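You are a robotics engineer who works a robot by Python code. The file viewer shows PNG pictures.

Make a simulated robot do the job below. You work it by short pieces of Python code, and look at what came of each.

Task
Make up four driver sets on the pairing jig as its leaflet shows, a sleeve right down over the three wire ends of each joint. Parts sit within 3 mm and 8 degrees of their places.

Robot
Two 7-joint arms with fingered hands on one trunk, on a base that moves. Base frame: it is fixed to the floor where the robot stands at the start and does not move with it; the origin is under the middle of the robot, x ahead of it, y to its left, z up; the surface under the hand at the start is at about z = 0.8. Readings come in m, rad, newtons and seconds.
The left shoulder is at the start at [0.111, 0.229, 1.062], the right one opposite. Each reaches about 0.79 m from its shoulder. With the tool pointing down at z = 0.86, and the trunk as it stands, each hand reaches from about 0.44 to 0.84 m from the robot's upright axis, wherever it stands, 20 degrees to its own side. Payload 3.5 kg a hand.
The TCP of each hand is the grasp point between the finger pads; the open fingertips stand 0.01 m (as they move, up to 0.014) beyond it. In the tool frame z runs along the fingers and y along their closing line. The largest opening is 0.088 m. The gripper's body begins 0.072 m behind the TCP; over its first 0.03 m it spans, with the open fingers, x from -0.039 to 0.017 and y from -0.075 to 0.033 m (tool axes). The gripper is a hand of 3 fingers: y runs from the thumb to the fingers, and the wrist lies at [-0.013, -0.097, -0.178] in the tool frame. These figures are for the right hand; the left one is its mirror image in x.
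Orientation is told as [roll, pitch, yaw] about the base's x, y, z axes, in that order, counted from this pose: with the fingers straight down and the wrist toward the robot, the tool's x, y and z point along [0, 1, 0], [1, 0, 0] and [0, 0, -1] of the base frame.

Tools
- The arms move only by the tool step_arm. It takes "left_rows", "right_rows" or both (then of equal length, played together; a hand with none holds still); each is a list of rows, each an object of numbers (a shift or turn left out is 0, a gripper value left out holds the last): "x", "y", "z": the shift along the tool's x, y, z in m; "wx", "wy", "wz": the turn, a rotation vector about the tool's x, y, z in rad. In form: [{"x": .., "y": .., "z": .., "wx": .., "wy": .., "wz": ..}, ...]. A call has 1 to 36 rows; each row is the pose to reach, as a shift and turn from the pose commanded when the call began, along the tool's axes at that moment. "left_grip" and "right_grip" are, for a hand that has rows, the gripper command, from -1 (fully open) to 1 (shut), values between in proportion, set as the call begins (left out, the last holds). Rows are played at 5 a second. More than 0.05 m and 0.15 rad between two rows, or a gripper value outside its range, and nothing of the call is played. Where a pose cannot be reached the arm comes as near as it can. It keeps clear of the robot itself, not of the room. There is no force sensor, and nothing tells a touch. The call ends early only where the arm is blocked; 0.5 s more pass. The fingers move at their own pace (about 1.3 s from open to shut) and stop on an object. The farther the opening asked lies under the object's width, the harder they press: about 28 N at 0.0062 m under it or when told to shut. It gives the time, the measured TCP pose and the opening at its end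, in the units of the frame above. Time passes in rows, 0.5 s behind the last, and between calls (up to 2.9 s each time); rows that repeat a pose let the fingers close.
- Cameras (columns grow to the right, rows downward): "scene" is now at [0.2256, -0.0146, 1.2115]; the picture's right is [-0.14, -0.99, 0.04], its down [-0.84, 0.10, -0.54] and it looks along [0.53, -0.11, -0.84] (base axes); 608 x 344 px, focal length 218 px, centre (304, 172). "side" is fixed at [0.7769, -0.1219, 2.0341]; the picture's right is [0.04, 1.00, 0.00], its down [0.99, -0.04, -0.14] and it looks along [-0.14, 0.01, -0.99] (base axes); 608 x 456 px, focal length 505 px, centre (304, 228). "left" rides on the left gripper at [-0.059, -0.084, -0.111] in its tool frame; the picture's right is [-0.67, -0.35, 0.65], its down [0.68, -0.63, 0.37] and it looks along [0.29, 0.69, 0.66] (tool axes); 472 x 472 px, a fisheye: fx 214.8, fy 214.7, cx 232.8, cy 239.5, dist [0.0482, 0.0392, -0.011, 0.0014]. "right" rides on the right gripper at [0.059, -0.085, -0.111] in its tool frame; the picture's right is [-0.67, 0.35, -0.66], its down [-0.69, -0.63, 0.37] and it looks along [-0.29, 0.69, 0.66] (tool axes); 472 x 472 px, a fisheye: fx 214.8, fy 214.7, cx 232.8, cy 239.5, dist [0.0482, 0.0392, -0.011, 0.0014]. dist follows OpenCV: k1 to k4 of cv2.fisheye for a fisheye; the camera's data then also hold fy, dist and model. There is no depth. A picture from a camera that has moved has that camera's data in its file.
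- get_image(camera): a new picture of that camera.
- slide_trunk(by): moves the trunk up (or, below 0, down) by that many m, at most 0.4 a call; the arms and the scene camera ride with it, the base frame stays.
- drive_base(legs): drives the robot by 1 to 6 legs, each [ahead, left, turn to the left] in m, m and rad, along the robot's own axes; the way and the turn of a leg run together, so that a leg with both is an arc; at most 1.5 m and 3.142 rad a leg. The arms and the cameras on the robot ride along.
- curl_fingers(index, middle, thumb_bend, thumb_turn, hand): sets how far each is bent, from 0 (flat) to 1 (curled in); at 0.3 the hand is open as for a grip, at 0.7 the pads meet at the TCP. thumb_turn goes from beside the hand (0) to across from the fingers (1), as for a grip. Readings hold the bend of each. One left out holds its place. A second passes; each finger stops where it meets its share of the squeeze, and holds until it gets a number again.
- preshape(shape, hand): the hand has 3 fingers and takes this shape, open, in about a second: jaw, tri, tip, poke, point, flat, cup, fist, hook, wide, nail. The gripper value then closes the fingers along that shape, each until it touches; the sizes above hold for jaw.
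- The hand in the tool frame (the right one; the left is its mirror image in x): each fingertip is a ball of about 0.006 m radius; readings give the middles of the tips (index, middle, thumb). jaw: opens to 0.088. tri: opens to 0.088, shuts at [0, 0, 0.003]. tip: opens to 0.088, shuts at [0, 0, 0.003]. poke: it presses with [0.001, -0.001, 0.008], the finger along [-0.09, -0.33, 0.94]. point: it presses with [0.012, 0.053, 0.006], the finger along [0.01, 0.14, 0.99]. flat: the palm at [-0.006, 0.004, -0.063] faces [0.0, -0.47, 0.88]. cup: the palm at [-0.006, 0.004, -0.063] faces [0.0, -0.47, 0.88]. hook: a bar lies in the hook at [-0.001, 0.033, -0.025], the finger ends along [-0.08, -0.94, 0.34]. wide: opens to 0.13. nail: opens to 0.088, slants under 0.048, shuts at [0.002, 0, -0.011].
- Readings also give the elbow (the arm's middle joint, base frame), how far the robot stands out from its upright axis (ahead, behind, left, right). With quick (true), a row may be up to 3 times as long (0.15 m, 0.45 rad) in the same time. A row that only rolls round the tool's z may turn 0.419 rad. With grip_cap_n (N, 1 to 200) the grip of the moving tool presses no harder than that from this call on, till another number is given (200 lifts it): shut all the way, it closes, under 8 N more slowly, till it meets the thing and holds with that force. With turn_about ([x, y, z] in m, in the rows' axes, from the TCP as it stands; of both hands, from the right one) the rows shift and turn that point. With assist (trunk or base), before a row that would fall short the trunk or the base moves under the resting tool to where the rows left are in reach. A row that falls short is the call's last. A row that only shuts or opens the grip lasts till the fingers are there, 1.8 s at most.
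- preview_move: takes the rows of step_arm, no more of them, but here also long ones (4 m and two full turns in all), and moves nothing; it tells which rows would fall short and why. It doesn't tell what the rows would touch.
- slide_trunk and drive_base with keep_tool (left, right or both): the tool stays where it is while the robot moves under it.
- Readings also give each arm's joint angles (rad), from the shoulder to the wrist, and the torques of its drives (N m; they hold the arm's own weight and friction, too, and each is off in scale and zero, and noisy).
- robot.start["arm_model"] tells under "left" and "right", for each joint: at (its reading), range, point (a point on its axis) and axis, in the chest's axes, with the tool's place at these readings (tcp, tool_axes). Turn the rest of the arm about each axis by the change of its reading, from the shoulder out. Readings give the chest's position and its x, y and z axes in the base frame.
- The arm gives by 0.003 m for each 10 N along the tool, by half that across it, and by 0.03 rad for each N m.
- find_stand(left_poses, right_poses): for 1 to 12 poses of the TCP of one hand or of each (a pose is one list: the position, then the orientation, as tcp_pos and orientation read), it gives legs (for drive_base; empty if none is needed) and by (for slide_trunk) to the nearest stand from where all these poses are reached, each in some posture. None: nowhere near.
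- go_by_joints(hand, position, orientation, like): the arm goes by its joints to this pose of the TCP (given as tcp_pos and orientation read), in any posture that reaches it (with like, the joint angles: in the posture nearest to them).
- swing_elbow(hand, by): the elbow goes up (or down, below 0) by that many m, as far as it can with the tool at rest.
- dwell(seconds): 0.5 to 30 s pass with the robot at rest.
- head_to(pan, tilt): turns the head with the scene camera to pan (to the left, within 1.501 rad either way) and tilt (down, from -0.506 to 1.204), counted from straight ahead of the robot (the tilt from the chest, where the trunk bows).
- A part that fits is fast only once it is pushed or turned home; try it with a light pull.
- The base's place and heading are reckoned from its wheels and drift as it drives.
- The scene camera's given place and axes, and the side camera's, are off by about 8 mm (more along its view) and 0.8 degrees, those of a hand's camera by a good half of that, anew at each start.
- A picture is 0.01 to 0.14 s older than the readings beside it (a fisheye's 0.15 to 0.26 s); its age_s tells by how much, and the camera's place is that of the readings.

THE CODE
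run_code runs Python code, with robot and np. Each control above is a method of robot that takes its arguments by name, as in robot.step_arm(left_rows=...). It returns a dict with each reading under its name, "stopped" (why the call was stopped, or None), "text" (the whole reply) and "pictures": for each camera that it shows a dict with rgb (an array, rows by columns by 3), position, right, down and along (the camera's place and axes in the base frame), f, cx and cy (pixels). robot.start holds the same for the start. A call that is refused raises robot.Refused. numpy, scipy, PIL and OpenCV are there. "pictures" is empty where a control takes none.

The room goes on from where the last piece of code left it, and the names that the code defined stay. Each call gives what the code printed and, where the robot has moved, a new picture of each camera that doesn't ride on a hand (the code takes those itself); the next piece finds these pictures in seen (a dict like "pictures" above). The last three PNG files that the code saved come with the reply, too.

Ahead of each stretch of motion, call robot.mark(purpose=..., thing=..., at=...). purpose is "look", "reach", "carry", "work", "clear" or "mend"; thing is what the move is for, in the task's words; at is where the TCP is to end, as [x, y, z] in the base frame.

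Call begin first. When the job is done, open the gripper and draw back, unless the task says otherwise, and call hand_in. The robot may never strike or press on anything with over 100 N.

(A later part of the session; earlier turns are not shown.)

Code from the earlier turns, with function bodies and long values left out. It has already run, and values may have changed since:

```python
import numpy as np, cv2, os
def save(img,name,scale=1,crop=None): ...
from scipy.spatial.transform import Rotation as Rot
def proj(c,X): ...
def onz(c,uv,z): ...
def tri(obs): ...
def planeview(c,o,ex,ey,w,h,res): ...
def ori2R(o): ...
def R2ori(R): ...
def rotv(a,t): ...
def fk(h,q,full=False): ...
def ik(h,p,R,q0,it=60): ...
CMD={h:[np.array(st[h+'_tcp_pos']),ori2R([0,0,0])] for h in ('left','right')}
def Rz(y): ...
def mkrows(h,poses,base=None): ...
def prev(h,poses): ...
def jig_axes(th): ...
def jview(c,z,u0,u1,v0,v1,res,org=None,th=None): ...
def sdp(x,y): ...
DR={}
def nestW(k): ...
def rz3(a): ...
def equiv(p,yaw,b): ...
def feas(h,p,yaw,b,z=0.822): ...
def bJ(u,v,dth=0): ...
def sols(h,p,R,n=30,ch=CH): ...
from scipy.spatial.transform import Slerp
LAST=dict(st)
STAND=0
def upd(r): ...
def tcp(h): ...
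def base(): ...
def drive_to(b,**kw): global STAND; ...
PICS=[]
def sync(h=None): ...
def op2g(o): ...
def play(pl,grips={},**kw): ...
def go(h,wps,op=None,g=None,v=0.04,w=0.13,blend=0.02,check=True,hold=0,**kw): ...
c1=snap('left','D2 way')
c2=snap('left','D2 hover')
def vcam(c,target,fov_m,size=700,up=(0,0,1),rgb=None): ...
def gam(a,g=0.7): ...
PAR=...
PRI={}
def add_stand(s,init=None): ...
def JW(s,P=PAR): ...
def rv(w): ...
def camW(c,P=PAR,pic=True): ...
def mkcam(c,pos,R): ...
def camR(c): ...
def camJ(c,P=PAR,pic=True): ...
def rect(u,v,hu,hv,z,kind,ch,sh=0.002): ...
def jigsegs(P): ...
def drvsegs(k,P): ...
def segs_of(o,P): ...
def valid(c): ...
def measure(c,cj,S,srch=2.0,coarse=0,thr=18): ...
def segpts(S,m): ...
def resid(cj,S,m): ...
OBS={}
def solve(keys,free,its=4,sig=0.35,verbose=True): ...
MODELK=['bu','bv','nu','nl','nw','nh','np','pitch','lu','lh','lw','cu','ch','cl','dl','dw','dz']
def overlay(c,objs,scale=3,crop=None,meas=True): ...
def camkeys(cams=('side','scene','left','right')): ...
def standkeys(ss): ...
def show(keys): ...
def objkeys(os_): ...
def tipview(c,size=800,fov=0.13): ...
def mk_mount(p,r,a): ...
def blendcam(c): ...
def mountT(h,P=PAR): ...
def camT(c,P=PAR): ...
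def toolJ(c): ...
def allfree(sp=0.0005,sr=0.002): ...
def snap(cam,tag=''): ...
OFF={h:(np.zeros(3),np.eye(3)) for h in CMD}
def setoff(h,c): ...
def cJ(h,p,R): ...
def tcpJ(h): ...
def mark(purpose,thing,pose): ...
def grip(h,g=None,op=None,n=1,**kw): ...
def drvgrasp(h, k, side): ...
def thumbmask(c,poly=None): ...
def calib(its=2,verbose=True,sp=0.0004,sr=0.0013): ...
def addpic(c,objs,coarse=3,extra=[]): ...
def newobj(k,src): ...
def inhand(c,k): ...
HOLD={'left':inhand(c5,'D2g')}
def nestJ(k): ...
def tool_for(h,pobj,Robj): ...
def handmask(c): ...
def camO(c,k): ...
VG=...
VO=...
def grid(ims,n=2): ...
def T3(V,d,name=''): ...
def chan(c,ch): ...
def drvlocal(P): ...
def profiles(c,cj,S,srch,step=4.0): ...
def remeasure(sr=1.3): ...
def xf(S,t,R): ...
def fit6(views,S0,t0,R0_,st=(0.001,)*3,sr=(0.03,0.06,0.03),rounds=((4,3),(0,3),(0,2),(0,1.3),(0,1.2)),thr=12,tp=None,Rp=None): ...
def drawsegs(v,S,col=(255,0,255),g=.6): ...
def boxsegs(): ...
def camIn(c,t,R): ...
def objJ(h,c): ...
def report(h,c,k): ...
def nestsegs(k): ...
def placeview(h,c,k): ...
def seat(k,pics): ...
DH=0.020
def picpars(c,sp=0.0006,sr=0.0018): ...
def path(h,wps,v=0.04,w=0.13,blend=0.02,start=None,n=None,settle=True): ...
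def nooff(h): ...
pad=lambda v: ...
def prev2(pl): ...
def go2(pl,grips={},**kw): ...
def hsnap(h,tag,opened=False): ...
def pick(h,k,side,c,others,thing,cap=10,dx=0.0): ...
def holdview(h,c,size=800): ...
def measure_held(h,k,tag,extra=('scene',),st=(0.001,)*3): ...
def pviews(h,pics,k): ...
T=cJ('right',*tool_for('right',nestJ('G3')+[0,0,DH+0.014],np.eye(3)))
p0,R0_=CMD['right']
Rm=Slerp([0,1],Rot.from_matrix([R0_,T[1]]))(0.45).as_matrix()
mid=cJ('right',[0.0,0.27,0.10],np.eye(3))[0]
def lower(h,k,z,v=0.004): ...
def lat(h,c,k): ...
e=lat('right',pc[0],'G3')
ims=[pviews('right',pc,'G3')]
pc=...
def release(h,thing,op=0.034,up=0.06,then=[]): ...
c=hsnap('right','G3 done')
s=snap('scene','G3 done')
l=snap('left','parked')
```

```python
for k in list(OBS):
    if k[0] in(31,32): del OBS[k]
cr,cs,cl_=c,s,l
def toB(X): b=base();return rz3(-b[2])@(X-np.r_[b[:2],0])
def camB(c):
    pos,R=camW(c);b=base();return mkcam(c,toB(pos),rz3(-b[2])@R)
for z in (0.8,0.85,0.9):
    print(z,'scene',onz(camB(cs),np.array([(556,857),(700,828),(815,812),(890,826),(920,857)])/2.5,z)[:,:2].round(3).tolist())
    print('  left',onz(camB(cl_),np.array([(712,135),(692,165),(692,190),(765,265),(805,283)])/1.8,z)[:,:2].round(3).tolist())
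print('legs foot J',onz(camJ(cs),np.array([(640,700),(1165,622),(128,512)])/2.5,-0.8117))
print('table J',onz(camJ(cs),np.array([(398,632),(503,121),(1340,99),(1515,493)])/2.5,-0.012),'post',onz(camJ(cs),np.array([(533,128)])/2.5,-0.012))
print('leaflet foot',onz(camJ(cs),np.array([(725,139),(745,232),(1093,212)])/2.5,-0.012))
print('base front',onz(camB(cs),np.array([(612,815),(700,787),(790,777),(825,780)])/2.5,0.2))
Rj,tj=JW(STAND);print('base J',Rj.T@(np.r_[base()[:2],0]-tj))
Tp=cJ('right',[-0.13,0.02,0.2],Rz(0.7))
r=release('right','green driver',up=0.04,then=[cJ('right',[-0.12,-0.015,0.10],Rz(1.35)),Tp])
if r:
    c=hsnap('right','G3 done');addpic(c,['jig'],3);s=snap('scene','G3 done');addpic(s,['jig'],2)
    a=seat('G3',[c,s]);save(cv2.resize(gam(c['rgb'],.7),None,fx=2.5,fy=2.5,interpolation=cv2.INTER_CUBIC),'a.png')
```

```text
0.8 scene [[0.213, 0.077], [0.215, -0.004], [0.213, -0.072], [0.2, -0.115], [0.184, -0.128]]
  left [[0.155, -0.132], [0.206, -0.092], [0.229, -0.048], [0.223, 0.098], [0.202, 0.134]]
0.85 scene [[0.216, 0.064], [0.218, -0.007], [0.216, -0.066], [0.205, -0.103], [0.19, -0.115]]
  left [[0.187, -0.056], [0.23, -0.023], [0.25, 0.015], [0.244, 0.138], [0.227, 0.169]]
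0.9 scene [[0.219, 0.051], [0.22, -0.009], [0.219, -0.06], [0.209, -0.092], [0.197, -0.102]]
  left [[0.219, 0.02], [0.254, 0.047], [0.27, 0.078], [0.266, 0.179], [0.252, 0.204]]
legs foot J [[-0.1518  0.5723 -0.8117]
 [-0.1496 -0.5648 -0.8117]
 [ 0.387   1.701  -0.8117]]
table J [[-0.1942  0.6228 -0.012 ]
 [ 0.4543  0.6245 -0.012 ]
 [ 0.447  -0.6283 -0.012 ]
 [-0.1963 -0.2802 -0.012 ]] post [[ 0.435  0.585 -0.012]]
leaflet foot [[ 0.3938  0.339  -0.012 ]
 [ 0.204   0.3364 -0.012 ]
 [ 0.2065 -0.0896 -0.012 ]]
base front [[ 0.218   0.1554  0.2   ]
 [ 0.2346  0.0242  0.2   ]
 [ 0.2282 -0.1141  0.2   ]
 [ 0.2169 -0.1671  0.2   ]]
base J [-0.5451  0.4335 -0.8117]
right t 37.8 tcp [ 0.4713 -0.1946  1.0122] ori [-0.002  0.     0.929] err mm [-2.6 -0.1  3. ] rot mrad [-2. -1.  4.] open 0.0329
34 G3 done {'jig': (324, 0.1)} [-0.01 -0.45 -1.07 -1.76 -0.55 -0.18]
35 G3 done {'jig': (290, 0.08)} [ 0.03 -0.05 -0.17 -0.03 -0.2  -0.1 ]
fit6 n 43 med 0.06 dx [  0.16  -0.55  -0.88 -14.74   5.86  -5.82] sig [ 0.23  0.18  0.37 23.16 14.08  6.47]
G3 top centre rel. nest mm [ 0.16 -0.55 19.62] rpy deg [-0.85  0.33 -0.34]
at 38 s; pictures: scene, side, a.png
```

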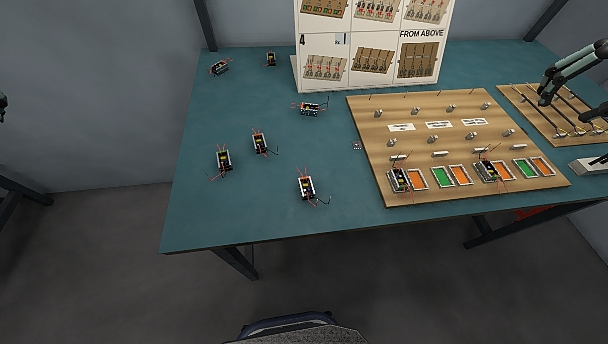

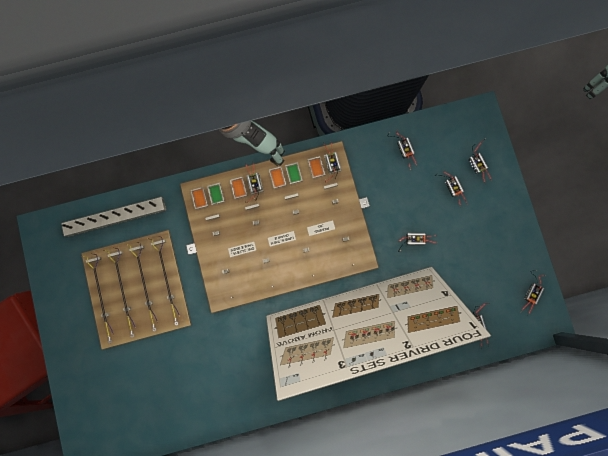

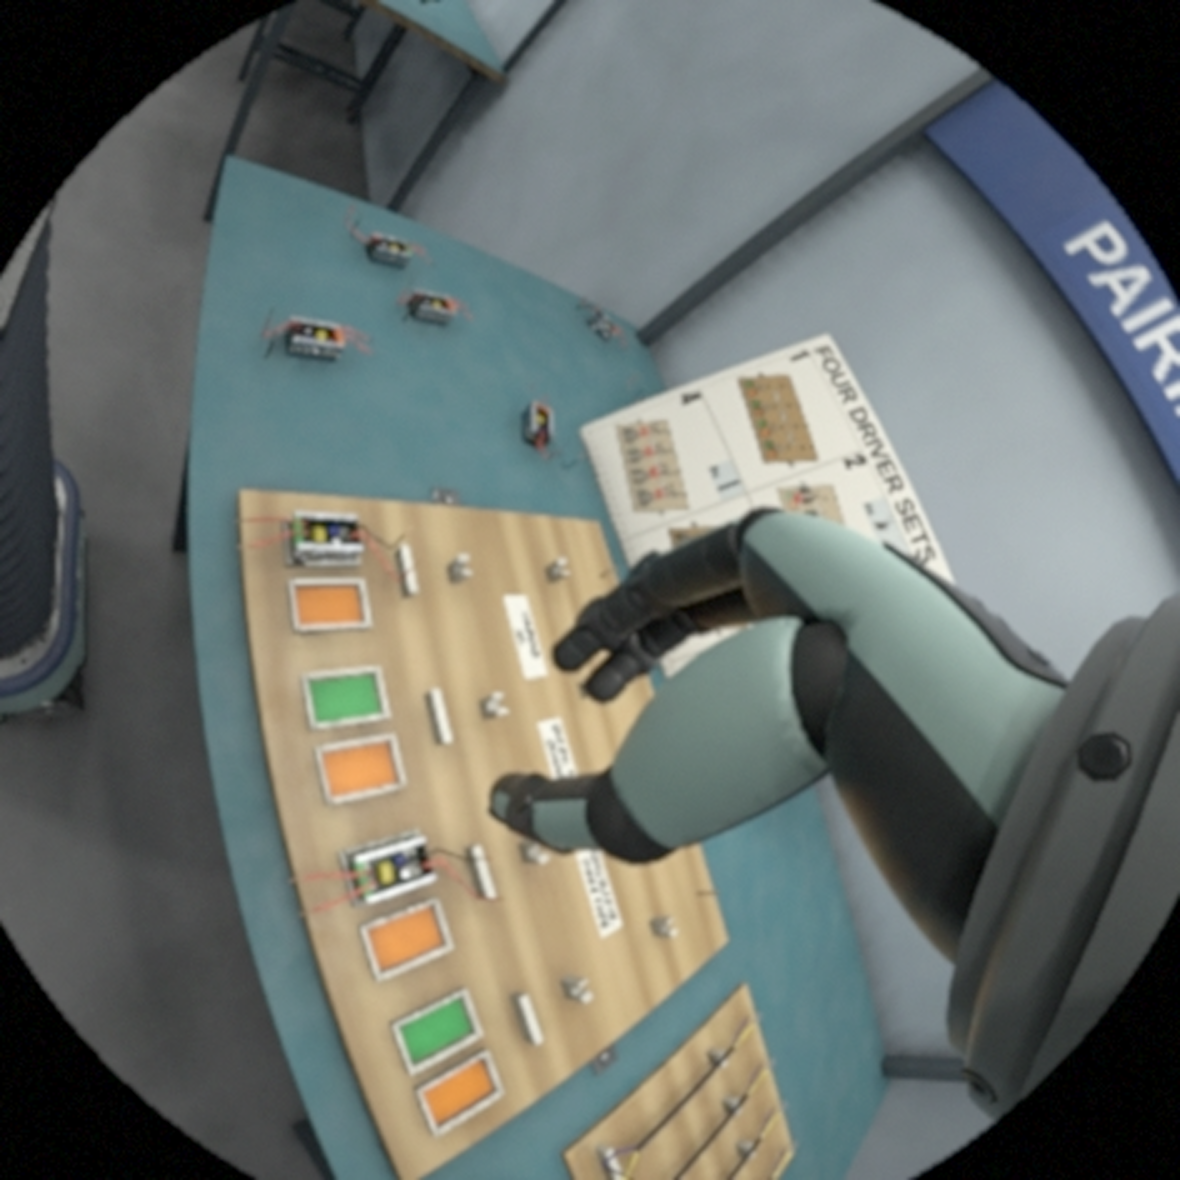

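```python
def standW(u,v,deg):
    Rj,tj=JW(STAND);X=Rj@[u,v,0]+tj;return np.array([X[0],X[1],PAR[f's{STAND}_2']+np.radians(deg)])
def eqv(pose,stand):
    # pose in J, as it would lie relative to the robot at 'stand', expressed for the present base
    u,v,deg=stand;Rb=rz3(np.radians(deg));q=Rb.T@(np.asarray(pose[0])-[u,v,-PAR['zJ']]);R=Rb.T@pose[1];b=base()
    return rz3(b[2])@q+np.r_[b[:2],0],rz3(b[2])@R
def yawof(R): return R2ori(R)[2]
def tryseq(h,stand,poses,via0=True):
    seq=[];cur=CMD[h];b=base()[2]
    for ps in poses:
        e=eqv(ps,stand);y0=(yawof(cur[1])-b+np.pi)%(2*np.pi)-np.pi;y1=(yawof(e[1])-b+np.pi)%(2*np.pi)-np.pi
        if abs(y1-y0)>1.5:
            for t in(1/3,2/3): seq.append((cur[0]+(e[0]-cur[0])*t+[0,0,0.03],Rz(b+y0+(y1-y0)*t)))
        seq.append(e);cur=e
    t=prev(h,seq);return 'fall short' not in t,t
def up(ps,d): return (np.asarray(ps[0])+[0,0,d],ps[1])
def tilt(ps,deg): return (ps[0],ps[1]@rv([0,np.radians(deg),0]))
def wrist(h,ps): return ps[0]+ps[1]@np.array([0.013 if h=='left' else -0.013,-0.097,-0.178])
g8=drvgrasp('left','D8',1);print(R2ori(g8[1]),wrist('left',g8),wrist('left',tilt(g8,12)))
for tl_ in (0,12):
  for stand in [(-0.445,0.27,0),(-0.445,0.33,-20),(-0.445,0.36,-30),(-0.445,0.40,-40)]:
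    g=tilt(g8,tl_);ok,t=tryseq('left',stand,[up(g,0.06),g]);print(tl_,stand,ok,'' if ok else t[27:150])
```

```text
[ 0.     0.    -1.546] [0.3683 0.4979 0.1836] [0.331  0.4969 0.1824]
0 (-0.445, 0.27, 0) False  row 1, 2 (row 1: the arm is stretched; short by 0.112 m and 0.122 rad; no clear posture reaches the last pose from here; i
0 (-0.445, 0.33, -20) False  row 1, 2 (row 1: the arm is stretched; short by 0.033 m and 0.017 rad; the last pose is in reach with the trunk moved by -
0 (-0.445, 0.36, -30) False  row 2 (row 2: the arm is stretched; short by 0.03 m and 0.0 rad; the last pose is in reach with the trunk moved by -0.05 m
0 (-0.445, 0.4, -40) True 
12 (-0.445, 0.27, 0) False  row 1, 2 (row 1: the arm is stretched; short by 0.078 m and 0.087 rad; no clear posture reaches the last pose from here; i
12 (-0.445, 0.33, -20) True 
12 (-0.445, 0.36, -30) True 
12 (-0.445, 0.4, -40) True
at 38 s; pictures: scene, side
```

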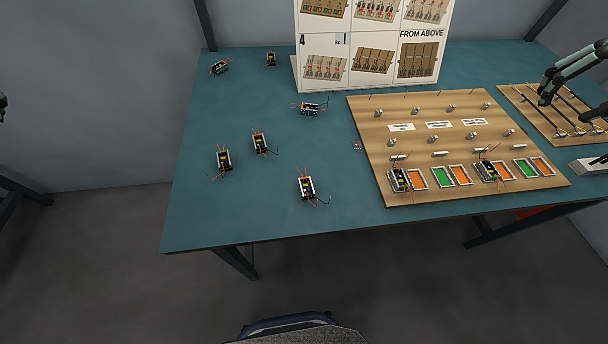

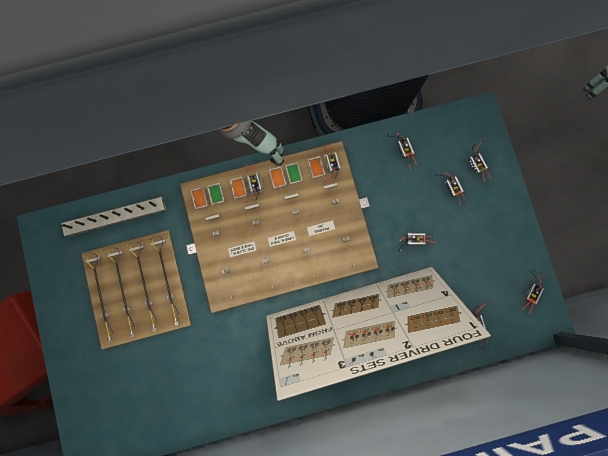

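```python
def holdof(h,k,ps): return (ps[1].T@(np.array([PAR[k+'_0'],PAR[k+'_1'],PAR['dz']])-ps[0]),ps[1].T@rz3(PAR[k+'_2']))
def placepose(h,k,ps,nest):
    t,Rr=holdof(h,k,ps);R=Rr.T;return nestJ(nest)+[0,0,DH]-R@t,R
g=tilt(g8,12)
for stand in [(-0.455,0.36,-30),(-0.455,0.37,-34),(-0.465,0.37,-34)]:
    ok,t=tryseq('left',stand,[up(g,0.08),g]);print(stand,ok,'' if ok else t[27:150])
tests={'G2':placepose('left','D8',g,'G2'),'G4+':placepose('left','D8',g,'G4'),'D5':drvgrasp('left','D5',-1),'D4':drvgrasp('left','D4',-1),'D1':drvgrasp('left','D1',-1),
 'G4':(nestJ('G4')+[0,0,0.0175],Rz(-np.pi/2)),'O4':(nestJ('O4')+[0,0,0.0175],Rz(-np.pi/2))}
print(list(tests))
for stand in [(-0.545,0.05,0),(-0.6,0.05,0),(-0.6,-0.05,0),(-0.65,-0.03,0),(-0.6,0.0,15),(-0.62,0.08,15),(-0.6,-0.1,15),(-0.55,-0.1,15),(-0.55,-0.1,0),(-0.65,0.1,0)]:
    print(stand,[k for k,ps in tests.items() if tryseq('left',stand,[up(ps,0.06),ps])[0]])
```

```text
(-0.455, 0.36, -30) True 
(-0.455, 0.37, -34) True 
(-0.465, 0.37, -34) True 
['G2', 'G4+', 'D5', 'D4', 'D1', 'G4', 'O4']
(-0.545, 0.05, 0) ['D5', 'D4', 'G4', 'O4']
(-0.6, 0.05, 0) ['D5', 'D4', 'G4', 'O4']
(-0.6, -0.05, 0) ['G2', 'D5', 'D4', 'D1', 'G4', 'O4']
(-0.65, -0.03, 0) ['D5', 'D4', 'D1', 'G4', 'O4']
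(-0.6, 0.0, 15) ['D5', 'D4', 'D1', 'G4', 'O4']
(-0.62, 0.08, 15) ['D5', 'D4', 'D1']
(-0.6, -0.1, 15) ['G2', 'D1', 'G4', 'O4']
(-0.55, -0.1, 15) ['G2', 'D5', 'D4', 'D1', 'G4', 'O4']
(-0.55, -0.1, 0) ['G2', 'D5', 'D4', 'D1', 'G4', 'O4']
(-0.65, 0.1, 0) ['D5', 'D4', 'D1', 'G4']
at 38 s; pictures: scene, side
```

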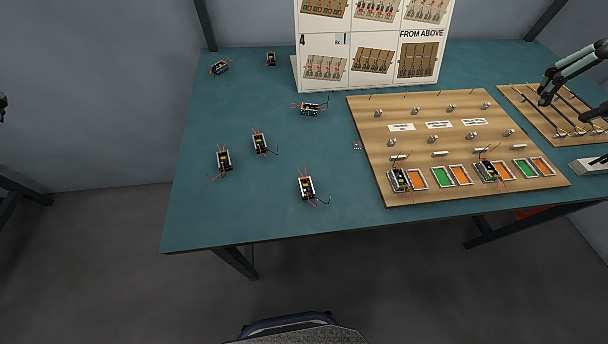

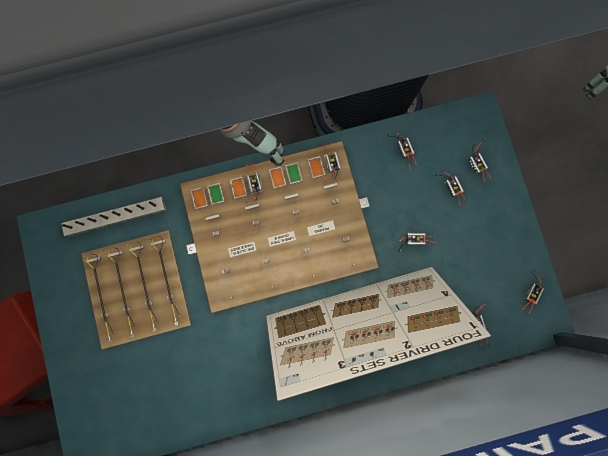

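```python
def goto_stand(u,v,deg,**kw):
    r=drive_to(standW(u,v,deg),**kw);add_stand(STAND)
    for h in CMD: nooff(h)
    print('base',base(),'stopped',r['stopped'])
    for h in CMD: print(h,'cmd-tcp mm',np.round((CMD[h][0]-tcp(h)[0])*1000,1))
    return r
def register(cams=('scene',),objs=[],coarse=8):
    pics=[hsnap(k,'stand%d'%STAND) if k!='scene' else snap(k,'stand%d'%STAND) for k in cams];keys=[]
    for rnd,(co,sr) in enumerate([(coarse,2.5),(2,2),(0,1.5),(0,1.2)]):
        keys=[]
        for c in pics:
            for o in ['jig']+(objs if rnd>1 else []): OBS[c['id'],o]=measure(c,camJ(c),segs_of(o,PAR),sr,co);keys.append((c['id'],o))
        stt=solve(keys,standkeys([STAND])+sum([picpars(c) for c in pics],[]),3)
    print({k:(v[0],float(round(v[1],2))) for k,v in stt.items()});show(standkeys([STAND]))
    Rj,tj=JW(STAND);print('base in J',Rj.T@(np.r_[base()[:2],0]-tj),np.degrees(base()[2]-PAR[f's{STAND}_2']));return pics
g8=tilt(drvgrasp('left','D8',1),12)
mark('reach','green driver',cJ('left',*g8))
goto_stand(-0.46,0.37,-33);sync()
pics=register(('scene','right'),['D1','D3'])
Hv=cJ('left',*up(g8,0.05))
if go('left',[cJ('left',[0.27,0.42,0.12],g8[1]),Hv],op=0.044,blend=0.04):
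    cA=hsnap('left','D8 hover',True);save(overlay(cA,['jig','D7','D8','D3'],2.5),'a.png')
```

```text
base [ 0.0693  0.0778 -0.369 ] stopped None
left cmd-tcp mm [-1.7  4.   0.1]
right cmd-tcp mm [-1.7  1.4 -2.6]
{(36, 'jig'): (288, 0.08), (36, 'D1'): (21, 0.11), (36, 'D3'): (21, 0.11), (37, 'jig'): (244, 0.17), (37, 'D1'): (11, 0.23), (37, 'D3'): (8, 0.29)}
s2_0=600.74(0.53) s2_1=-186.47(0.64) s2_2=217.86(1.39)
base in J [-0.4618  0.3729 -0.8117] -33.624344041138826
left t 42.8 tcp [0.8638 0.2848 0.8683] ori [ 0.206 -0.001 -1.33 ] err mm [0.4 2.8 1. ] rot mrad [-2.  3. -2.] open 0.0437
at 43 s; pictures: scene, side, a.png
```

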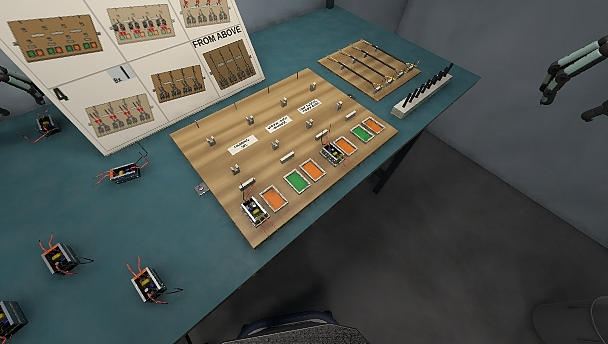

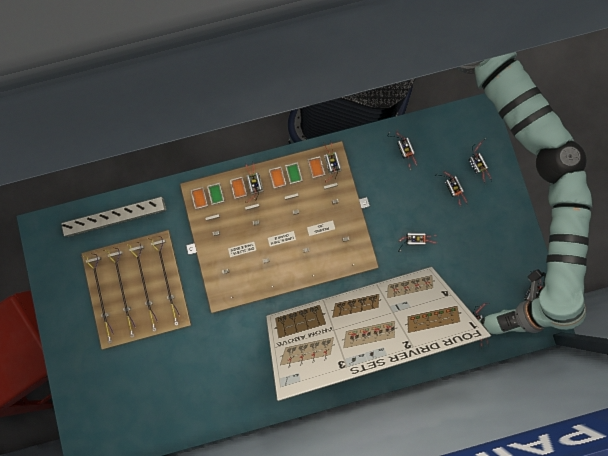

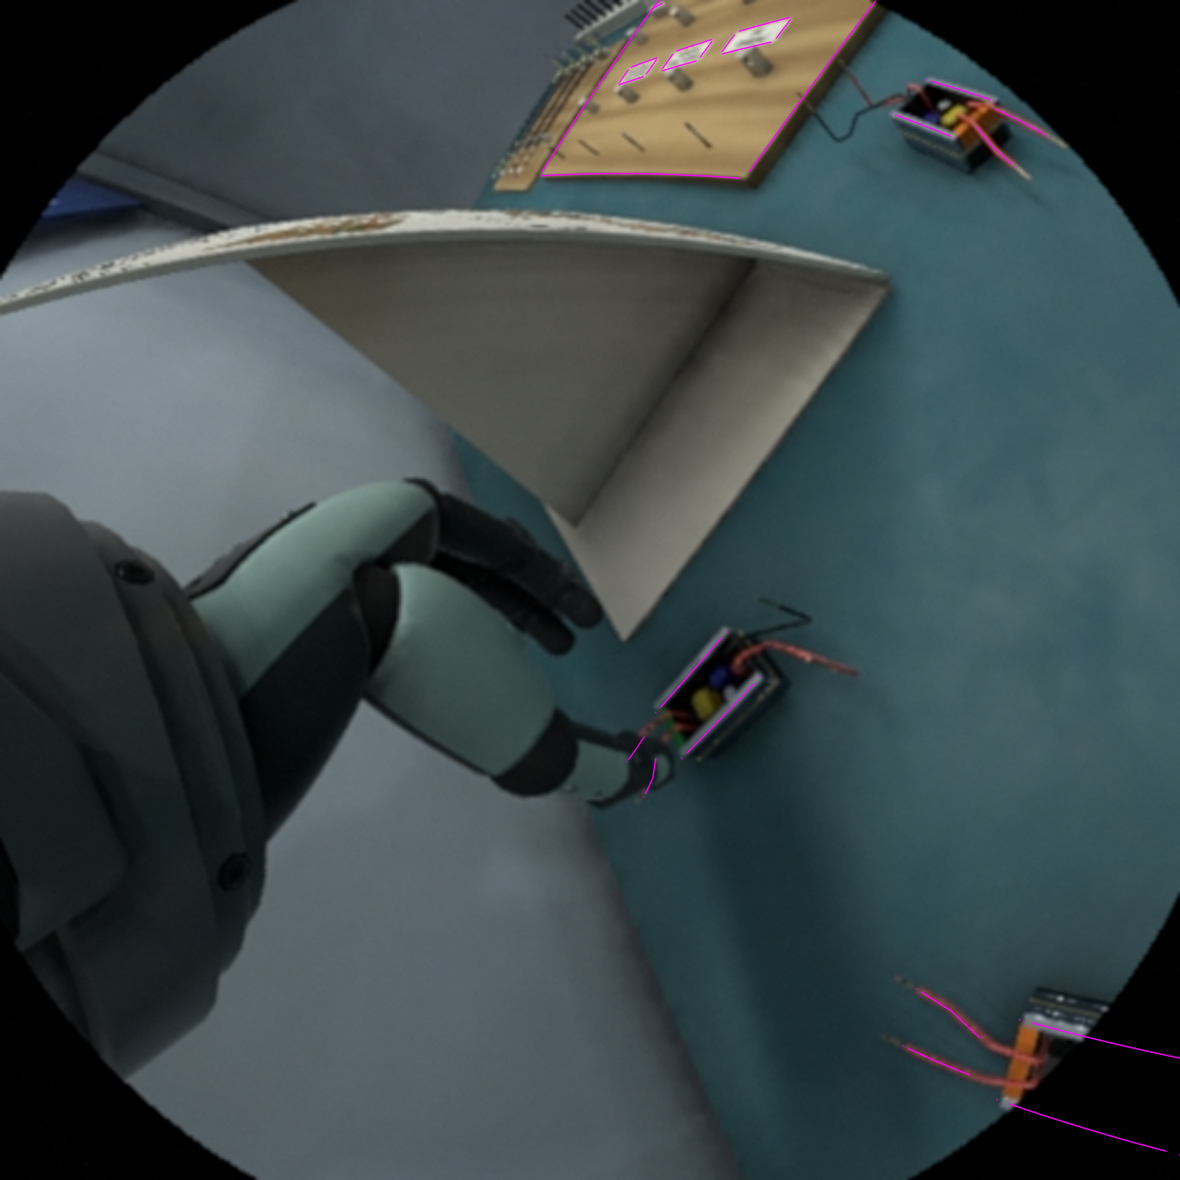

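```python
T3(VG,{0:(250,358),1:(268,342),3:(245,478)},'G red low');T3(VG,{0:(285,352),1:(295,333),3:(268,440)},'G red arch')
T3(VO,{0:(408,230),1:(565,468),3:(555,478)},'O red low');T3(VO,{0:(295,180),1:(630,362),3:(635,386)},'O blk knee')
LW={'G':dict(rx=44.3,ry=-32.7,rz=-6,rlx=29,rly=-7,rlz=-7,kx=44.2,ky=-8.7,kz=-6,klx=30,kly=1,klz=-7),
    'O':dict(rx=44.5,ry=7.8,rz=-6,rlx=30,rly=-1.5,rlz=-7,kx=44.9,ky=31.7,kz=-5.5,klx=39,kly=19,klz=-1)}
for col,d in LW.items():
    for k,v in d.items(): PAR[col+k]=v/1000;PRI[col+k]=(v/1000,0.002);MODELK.append(col+k)
def drvfull(P,col):
    S=drvlocal(P);g=lambda *ks:np.array([P[col+k] for k in ks])
    for f,l,kd,ch in((g('rx','ry','rz'),g('rlx','rly','rlz'),'w',4),(g('kx','ky','kz'),g('klx','kly','klz'),'k',1)):
        S+=[(l+(f-l)*0.15,l+(f-l)*0.85,kd,ch),(f+[0,0,0.003],f+[0,0,0.015],kd,ch)]
    for f in(g('rx','ry','rz'),g('kx','ky','kz')): S.append((np.r_[f[:2],0.013],np.r_[f[:2],0.022],'k',1))
    return S
def drvsegs(k,P):
    R=rz3(P[k+'_2']);t=np.array([P[k+'_0'],P[k+'_1'],P['dz']])
    return xf(drvfull(P,DR[k[:2]][0]),t,R)
addpic(cA,['jig','D3','D7','D8'],3,extra=objkeys(['D8']))
for i in range(3):
    for (pid,o) in list(OBS):
        if o!='jig': c=PICS[pid];OBS[pid,o]=measure(c,camJ(c),segs_of(o,PAR),2-0.35*i,0,14)
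    calib(2,i==2,0.0006,0.0018)
addpic(cA,['jig','D3','D7','D8'],0,extra=objkeys(['D8']));show(objkeys(['D8','D7']))
save(grid([drawsegs(vcam(camO(c,k),[0.01,0,0],0.12,600,up=(0.2,0,1)),drvfull(PAR,DR[k][0])) for c,k in [(cA,'D8'),(c1,'D5'),(c1,'D2'),(cA,'D3'),(c1,'D1'),(c2,'D4')]],3),'a.png')
```

```text
G red low [29.5 -4.  -6.3] [[-1.8, 2.7], [1.4, 2.3], [-3.0, -4.1]]
G red arch [23.4 -5.  -1.4] [[-5.1, -1.6], [3.1, 3.3], [0.7, -1.9]]
O red low [30.4 -2.5 -5.2] [[0.4, 1.3], [-1.5, 0.9], [3.1, -0.8]]
O blk knee [37.1 18.6  1.8] [[0.5, 3.3], [1.8, 2.0], [1.5, -2.0]]
38 D8 hover {'jig': (86, 0.17), 'D3': (22, 0.17), 'D7': (17, 0.11), 'D8': (31, 0.14)} [ 0.5   0.26 -0.04 -2.53 -0.97 -1.2 ]
bu=164.98(0.09) bv=209.81(0.08) nu=-115.19(0.10) nl=23.30(0.04) nw=14.56(0.03) nh=6.47(0.08) np=21.02(0.03) pitch=100.00(0.02) lu=35.41(0.08) lh=12.03(0.05) lw=33.43(0.09) cu=-58.98(0.25) ch=11.77(0.37) cl=17.00(3.00) dl=21.22(0.08) dw=10.92(0.04) dz=8.38(0.18) wby=5.14(0.11) wbz=3.26(0.18) wmy=7.38(0.09) wmz=-1.51(0.16) wex=-48.75(0.13) wey=8.60(0.12) wez=-5.02(0.20) Grx=44.33(0.25) Gry=-31.83(0.24) Grz=-5.21(0.59) Grlx=30.64(0.98) Grly=-6.10(1.77) Grlz=-5.64(0.66) Gkx=44.33(0.25) Gky=-7.92(0.31) Gkz=-5.81(0.99) Gklx=30.48(1.66) Gkly=1.70(1.22) Gklz=-6.11(0.96) Orx=44.24(0.21) Ory=7.83(0.26) Orz=-5.33(0.80) Orlx=30.28(1.65) Orly=-1.96(1.18) Orlz=-5.74(0.87) Okx=44.39(0.24) Oky=31.86(0.24) Okz=-6.81(1.17) Oklx=37.08(1.03) Okly=19.82(1.65) Oklz=-1.80(1.25) zJ=811.28(2.09)
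scene0=9.34(0.47) scene1=0.19(1.19) scene2=19.90(1.79) scene3=1.69(0.78) scene4=1.17(0.81) scene5=-0.80(0.90)
left0=-1.20(1.44) left1=4.69(0.80) left2=-5.50(1.40) left3=4.75(0.87) left4=-5.27(0.84) left5=-3.23(0.86)
right0=2.13(1.40) right1=-2.64(0.83) right2=6.98(1.40) right3=13.12(0.86) right4=-1.04(0.77) right5=1.75(0.79)
s2_0=600.52(0.56) s2_1=-186.73(0.52) s2_2=218.01(1.11)
38 D8 hover {'jig': (86, 0.17), 'D3': (25, 0.15), 'D7': (16, 0.09), 'D8': (35, 0.07)} [-0.01 -0.04 -0.02 -2.09 -0.5  -0.56]
D8_0=358.22(0.30) D8_1=400.23(0.37) D8_2=3147.52(6.91) D7_0=322.21(0.44) D7_1=553.64(0.39) D7_2=2371.81(4.54)
at 43 s; pictures: a.png
```

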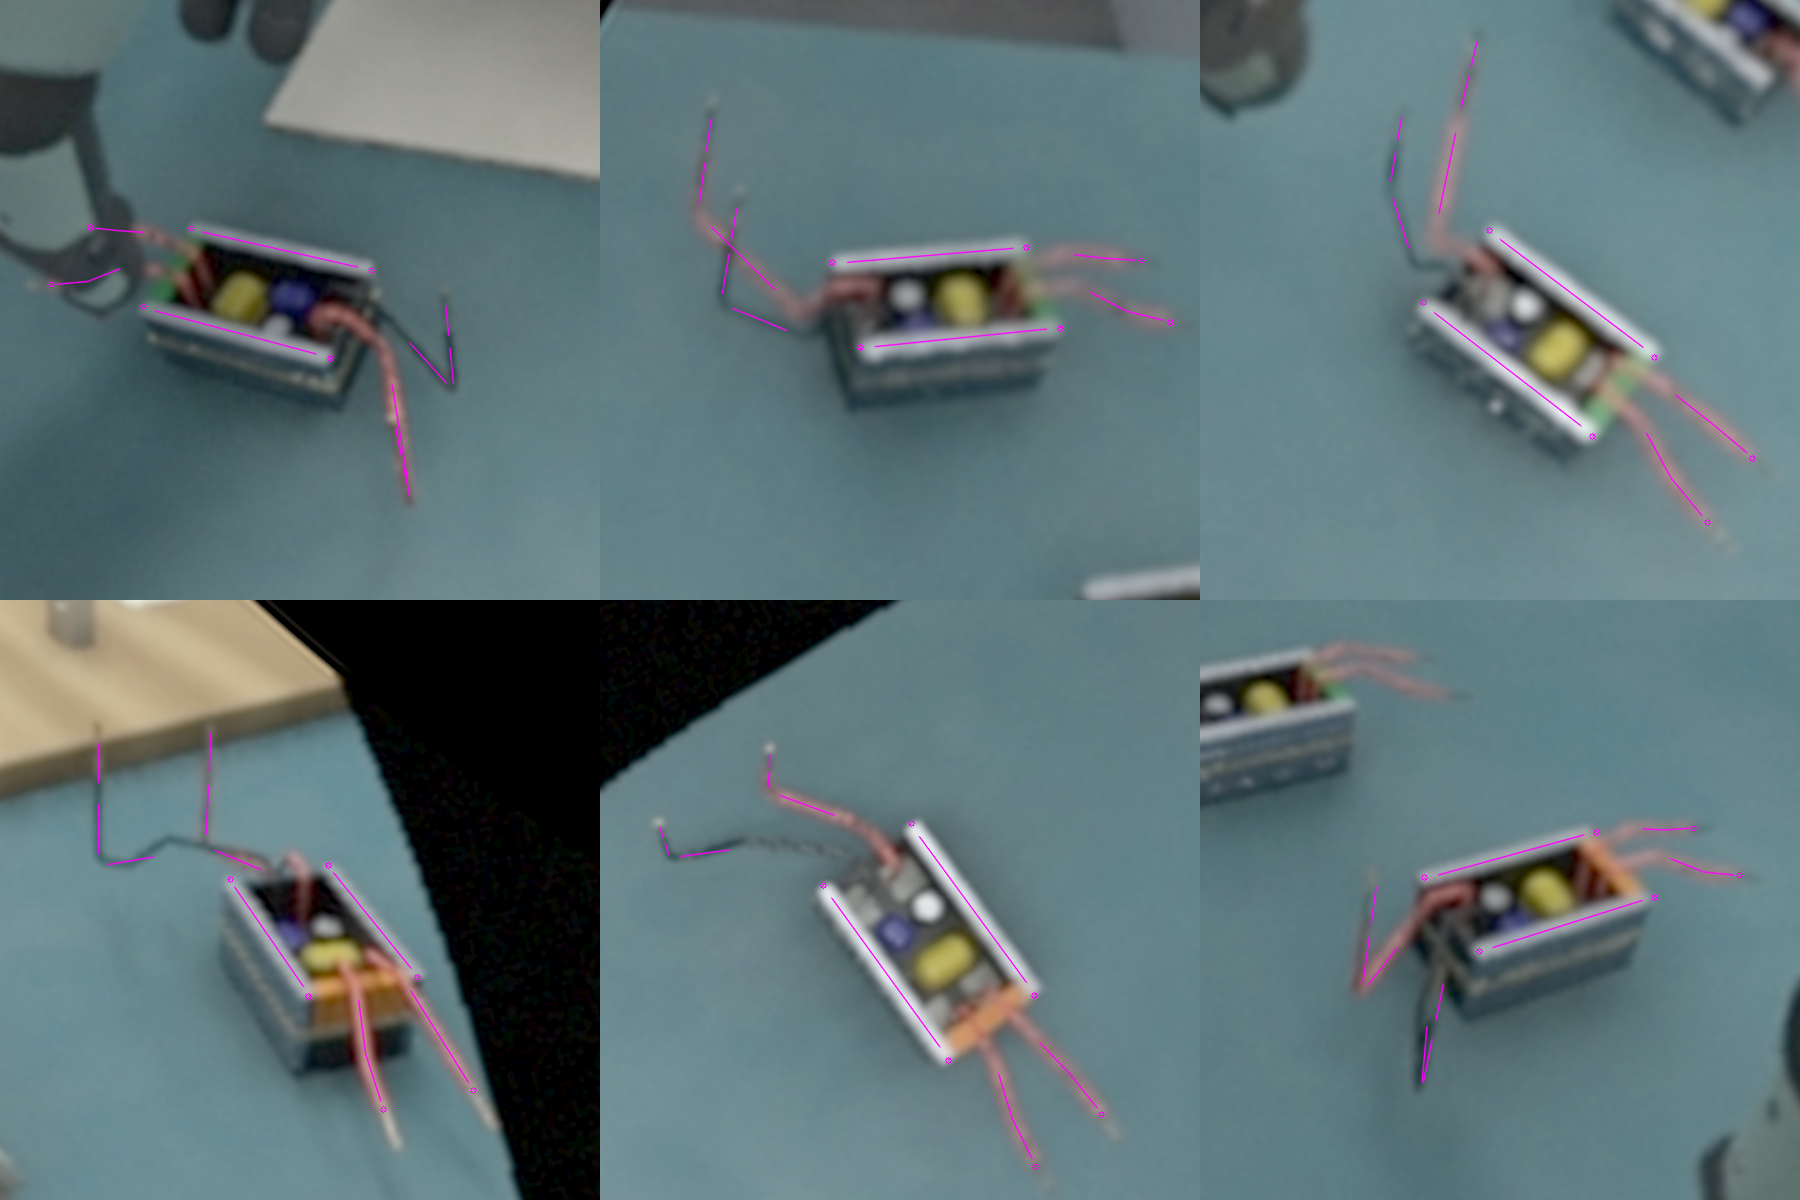

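```python
HCOL={}
def pick(h,k,side,c,others,thing,cap=10,dx=0.0,tl=0,gd=0):
    setoff(h,c);p,R=tilt(drvgrasp(h,k,side),tl);p=p+rz3(PAR[k+'_2'])@[dx,0,-gd];G=cJ(h,p,R);mark('reach',thing,G)
    if not go(h,[cJ(h,p+[0,0,0.025],R),G],v=0.02): return
    grip(h,1,grip_cap_n=cap);print(LAST[h+'_fingertips'])
    c2=hsnap(h,k+' gripped');newobj(k+'g',k);addpic(c2,others+[k+'g'],3,extra=objkeys([k+'g']))
    HOLD[h]=inhand(c2,k+'g');HCOL[h]=DR[k][0];print('hold',HOLD[h][0],Rot.from_matrix(HOLD[h][1]).as_euler('xyz',degrees=True));setoff(h,c2)
    return c2
def holdview(h,c,size=800): return drawsegs(vcam(camT(c),[0.012*(1 if h=='right' else -1),0,0.0],0.13,size,up=(0,0,-1)),xf(drvfull(PAR,HCOL[h])+boxsegs(),*HOLD[h]))
def measure_held(h,k,tag,extra=('scene',),st=(0.001,)*3):
    c=hsnap(h,tag);addpic(c,['jig'],4);tl=toolJ(c);V=[(c,camT(c))];pics=[c];S=drvfull(PAR,HCOL[h])
    for e in extra:
        s=snap(e,tag) if e=='scene' else hsnap(e,tag);addpic(s,['jig'],3);V.append((s,camIn(s,*tl)));pics.append(s)
    H0=HOLD[h];a=fit6(V[:1],S,*H0,st=st)
    if len(V)>1: a=fit6(V,S,*a,tp=H0[0],Rp=H0[1],st=st,rounds=((0,2),(0,1.5),(0,1.2)))
    HOLD[h]=a;report(h,c,k);setoff(h,c);return pics
def pviews(h,pics,k,size=600):
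    o=objJ(h,pics[0]);out=[]
    for c in pics:
        v=vcam(camJ(c),nestJ(k)+[0.005,0,0.02],0.12,size)
        im=drawsegs(v,xf(drvfull(PAR,HCOL[h])+boxsegs(),*o));out.append(drawsegs(dict(v,rgb=im),jigsegs(PAR),(255,255,0),0))
    return np.hstack(out)
cB=pick('left','D8',1,cA,['jig','D3'],'green driver',tl=12)
if cB: save(np.hstack([holdview('left',cB),tipview(cB)]),'a.png')
```

```text
offset mm [-0.2 -1.7 -1.3] mrad [ 4.5 -2.9  3. ]
left t 44.0 tcp [0.8639 0.2808 0.8167] ori [ 0.217  0.002 -1.339] err mm [1.2 1.9 0.8] rot mrad [-1. -4.  5.] open 0.0437
left t 45.5 tcp [0.8632 0.2805 0.8174] ori [ 0.217  0.002 -1.339] err mm [0.5 1.6 1.5] rot mrad [-1. -4.  5.] open 0.0194
[[-0.0052, 0.0139, 0.0025], [0.0104, 0.014, 0.0038], [0.0001, -0.0186, 0.0022]]
39 D8 gripped {'jig': (43, 0.14), 'D3': (8, 0.2), 'D8g': (36, 0.13)} [-0.53  0.3   0.44 -1.38  0.02  0.56]
hold [ 0.0012 -0.0029 -0.0017] [179.8549  12.4388 179.5049]
offset mm [-0.3 -1.  -1.8] mrad [ 3.5  4.7 -5.7]
at 46 s; pictures: scene, side, a.png
```

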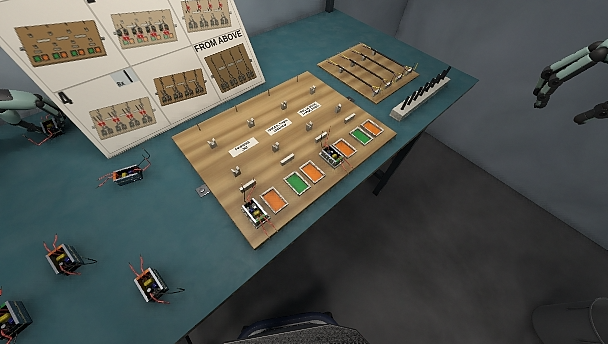

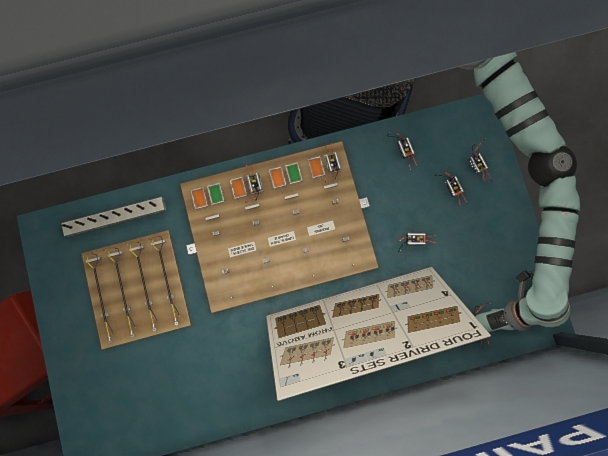

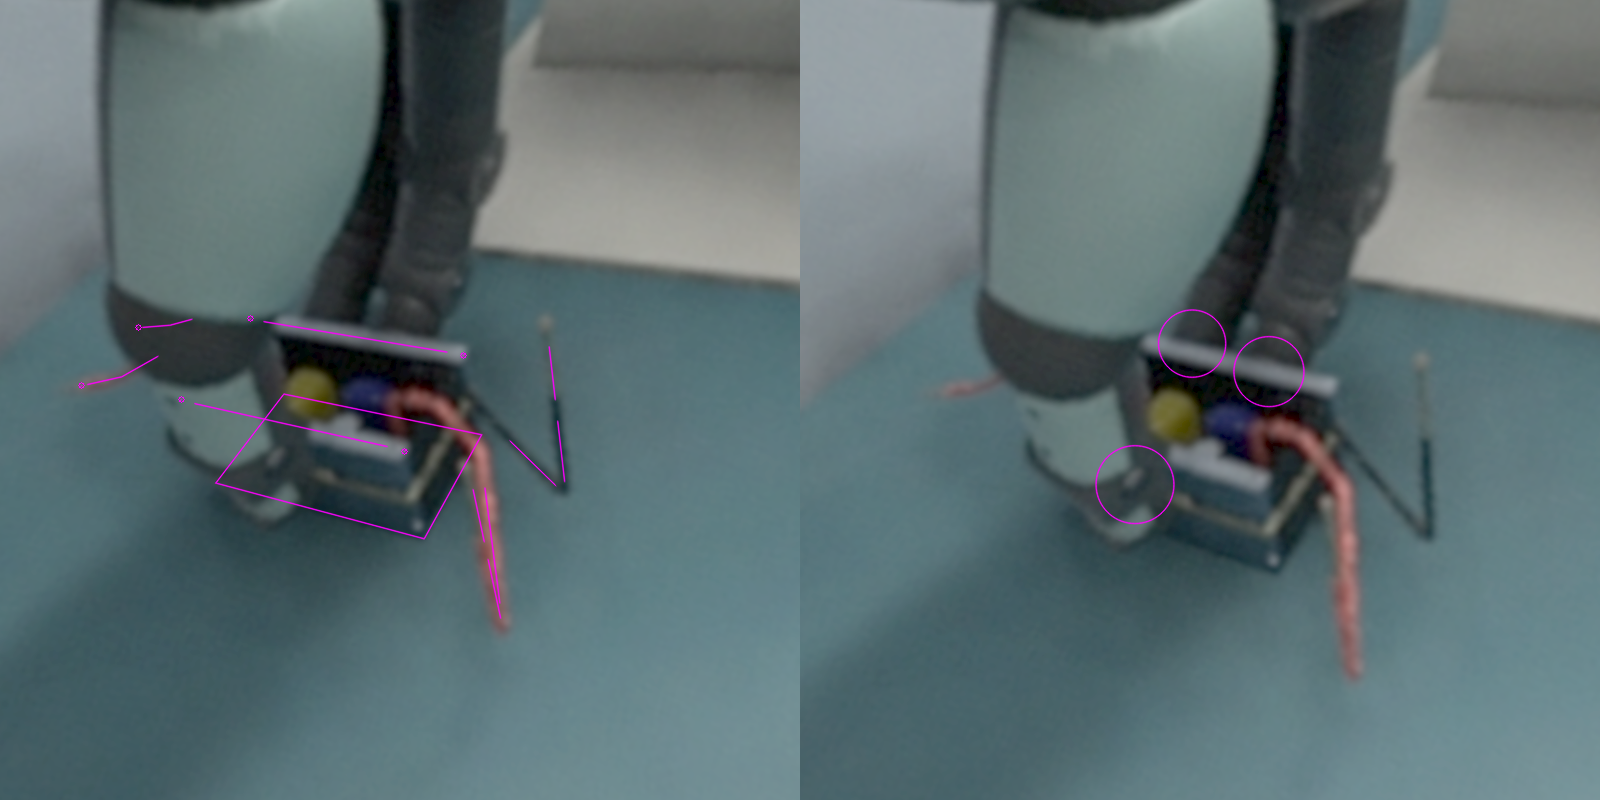

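```python
print('bin',onz(camJ(PICS[36]),np.array([(570,305),(575,335)],float),-0.55),onz(camJ(PICS[12]),np.array([(957/2.5,255/2.5)]),-0.81))
p,R=toolJ(cB);Rc=lambda deg:rz3(np.radians(deg))@R
mark('carry','green driver',cJ('left',*tool_for('left',nestJ('G2')+[0,0,DH],np.eye(3))))
r=go('left',[cJ('left',p+[-0.005,0.003,0.065],R),cJ('left',[0.16,0.42,0.11],Rc(12)),cJ('left',[0.08,0.27,0.12],Rc(60))],blend=0.03)
if r:
    goto_stand(-0.57,-0.08,0);sync()
    pics=register(('scene','right'),[])
    T=cJ('left',*tool_for('left',nestJ('G2')+[0,0,DH+0.014],np.eye(3)))
    print(R2ori(CMD['left'][1]),R2ori(T[1]))
    if go('left',[up(T,0.05),T],blend=0.03):
        pc=measure_held('left','G2','G2 hover');save(pviews('left',pc,'G2'),'a.png')
```

```text
bin [[-0.9632 -0.5892 -0.55  ]
 [-1.0021 -0.4945 -0.55  ]] [[-1.1218 -0.6525 -0.81  ]]
left t 49.7 tcp [0.62   0.0935 0.929 ] ori [ 0.221 -0.002 -0.298] err mm [ 0.1  0.3 -0.5] rot mrad [-0. -7. -1.] open 0.0187
base [ 0.0598 -0.3733  0.207 ] stopped None
left cmd-tcp mm [ 0.4 -2.9  0.3]
right cmd-tcp mm [ 1.6 -0.3  0.8]
{(40, 'jig'): (307, 0.11), (41, 'jig'): (201, 0.16)}
s3_0=599.94(0.65) s3_1=-178.30(0.63) s3_2=216.64(1.50)
base in J [-0.5694 -0.0743 -0.8113] -0.5525837681626714
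[ 0.223 -0.002  0.275] [ 0.2171 -0.0007  1.779 ]
left t 56.5 tcp [ 0.4725 -0.1298  0.8432] ori [ 0.219 -0.005  1.779] err mm [ 0.1  0.9 -0.1] rot mrad [4. 3. 0.] open 0.0185
42 G2 hover {'jig': (215, 0.24)} [-0.47 -1.5  -0.51  1.75  1.91  2.76]
43 G2 hover {'jig': (252, 0.09)} [-0.06 -1.03  0.5   0.41  0.04 -1.19]
fit6 n 37 med 0.17 dx [ -0.59   1.08   0.34 -27.55 -10.82  19.8 ] sig [ 0.3   0.42  0.42 10.54  5.33  4.16]
fit6 n 57 med 0.18 dx [ -0.39   0.88   0.58 -28.54 -12.34  17.92] sig [0.2  0.2  0.24 9.72 4.53 3.81]
driver bottom rel. nest mm [-1.64  0.33 14.22] rpy deg [-1.23 -0.46  1.21]
offset mm [1.4 0.4 0.4] mrad [-6.  -5.6 -3. ]
at 56 s; pictures: scene, side, a.png
```

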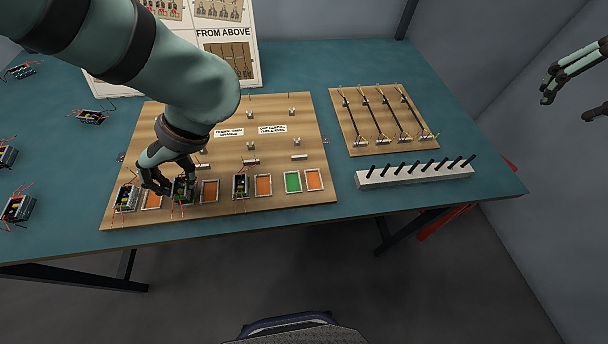

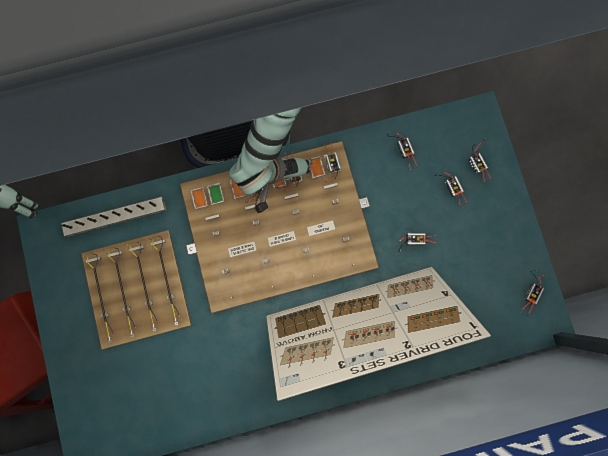

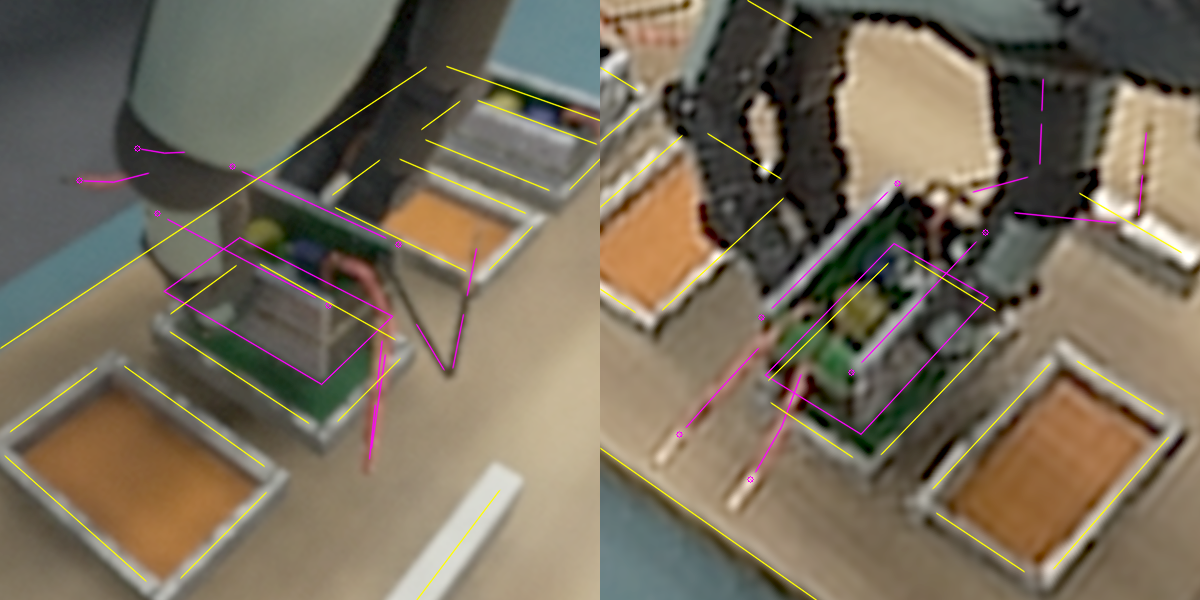

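```python
def setdown(h,k,extra=('scene',),tol=0.0012):
    if not lower(h,k,0.0075): return
    pc=measure_held(h,k,k+' low',extra,st=(0.0005,)*3);e=lat(h,pc[0],k);ims=[pviews(h,pc,k)];ok=False
    if np.abs(e[:2]).max()<tol and lower(h,k,-0.0012,0.003):
        pc=measure_held(h,k,k+' in',extra,st=(0.0007,)*3);ims.append(pviews(h,pc,k));ok=lat(h,pc[0],k)[2]<0.0012
    save(np.vstack(ims),'a.png');return ok
print(setdown('left','G2'))
def profile(h,s,x=0.0):
    p,R=tcpJ(h);ct=camIn(s,p,R);print('view dir in tool',-ct['position']/np.linalg.norm(ct['position']))
    im=np.ascontiguousarray(gam(planeview(ct,(x,-0.06,-0.06),(0,1,0),(0,0,1),0.12,0.08,0.00012),.55))
    for y in np.arange(-0.06,0.061,0.01): X=int((y+0.06)/0.00012);cv2.line(im,(X,0),(X,700),(255,255,0),1) if abs(y)<1e-6 else cv2.line(im,(X,640),(X,700),(255,255,0),1)
    for z in np.arange(-0.06,0.021,0.01): Y=int((z+0.06)/0.00012);cv2.line(im,(0,Y),(1000 if abs(z)<1e-6 else 25,Y),(255,255,0),1)
    for t in s['state'][h+'_fingertips']:
        X=onz(dict(ct,position=ct['position'][[1,2,0]],_RR=ct['_RR'][[1,2,0]]),proj(ct,np.array(t)),x)
        cv2.circle(im,(int((X[0]+.06)/.00012),int((X[1]+.06)/.00012)),int(0.005/.00012),(255,0,255),1)
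    return im
save(profile('right',PICS[-1]),'b.png')
```

```text
left t 57.3 tcp [ 0.4741 -0.1318  0.8373] ori [ 0.229 -0.021  1.76 ] err mm [-0.3 -0.8  0.6] rot mrad [-2.  3.  2.] open 0.0185
44 G2 low {'jig': (199, 0.22)} [-0.91 -0.16  2.31 -0.88 -6.06  5.71]
45 G2 low {'jig': (246, 0.09)} [ 0.01 -0.93  0.41  0.48 -0.21 -1.15]
fit6 n 37 med 0.1 dx [ 0.26  0.03 -0.24  0.51 -5.38 22.65] sig [ 0.23  0.29  0.27 10.68  4.83  3.86]
fit6 n 59 med 0.17 dx [ 0.59 -0.52  0.17 -0.21 -6.67 22.05] sig [ 0.18  0.18  0.2  10.23  4.55  3.65]
driver bottom rel. nest mm [ 0.7  -1.83 10.42] rpy deg [-0.51 -0.7   1.46]
offset mm [ 1.3  1.6 -2.4] mrad [ 1.   1.8 -6.4]
False
view dir in tool [-0.887  -0.2487  0.3892]
at 57 s; pictures: scene, side, a.png, b.png
```

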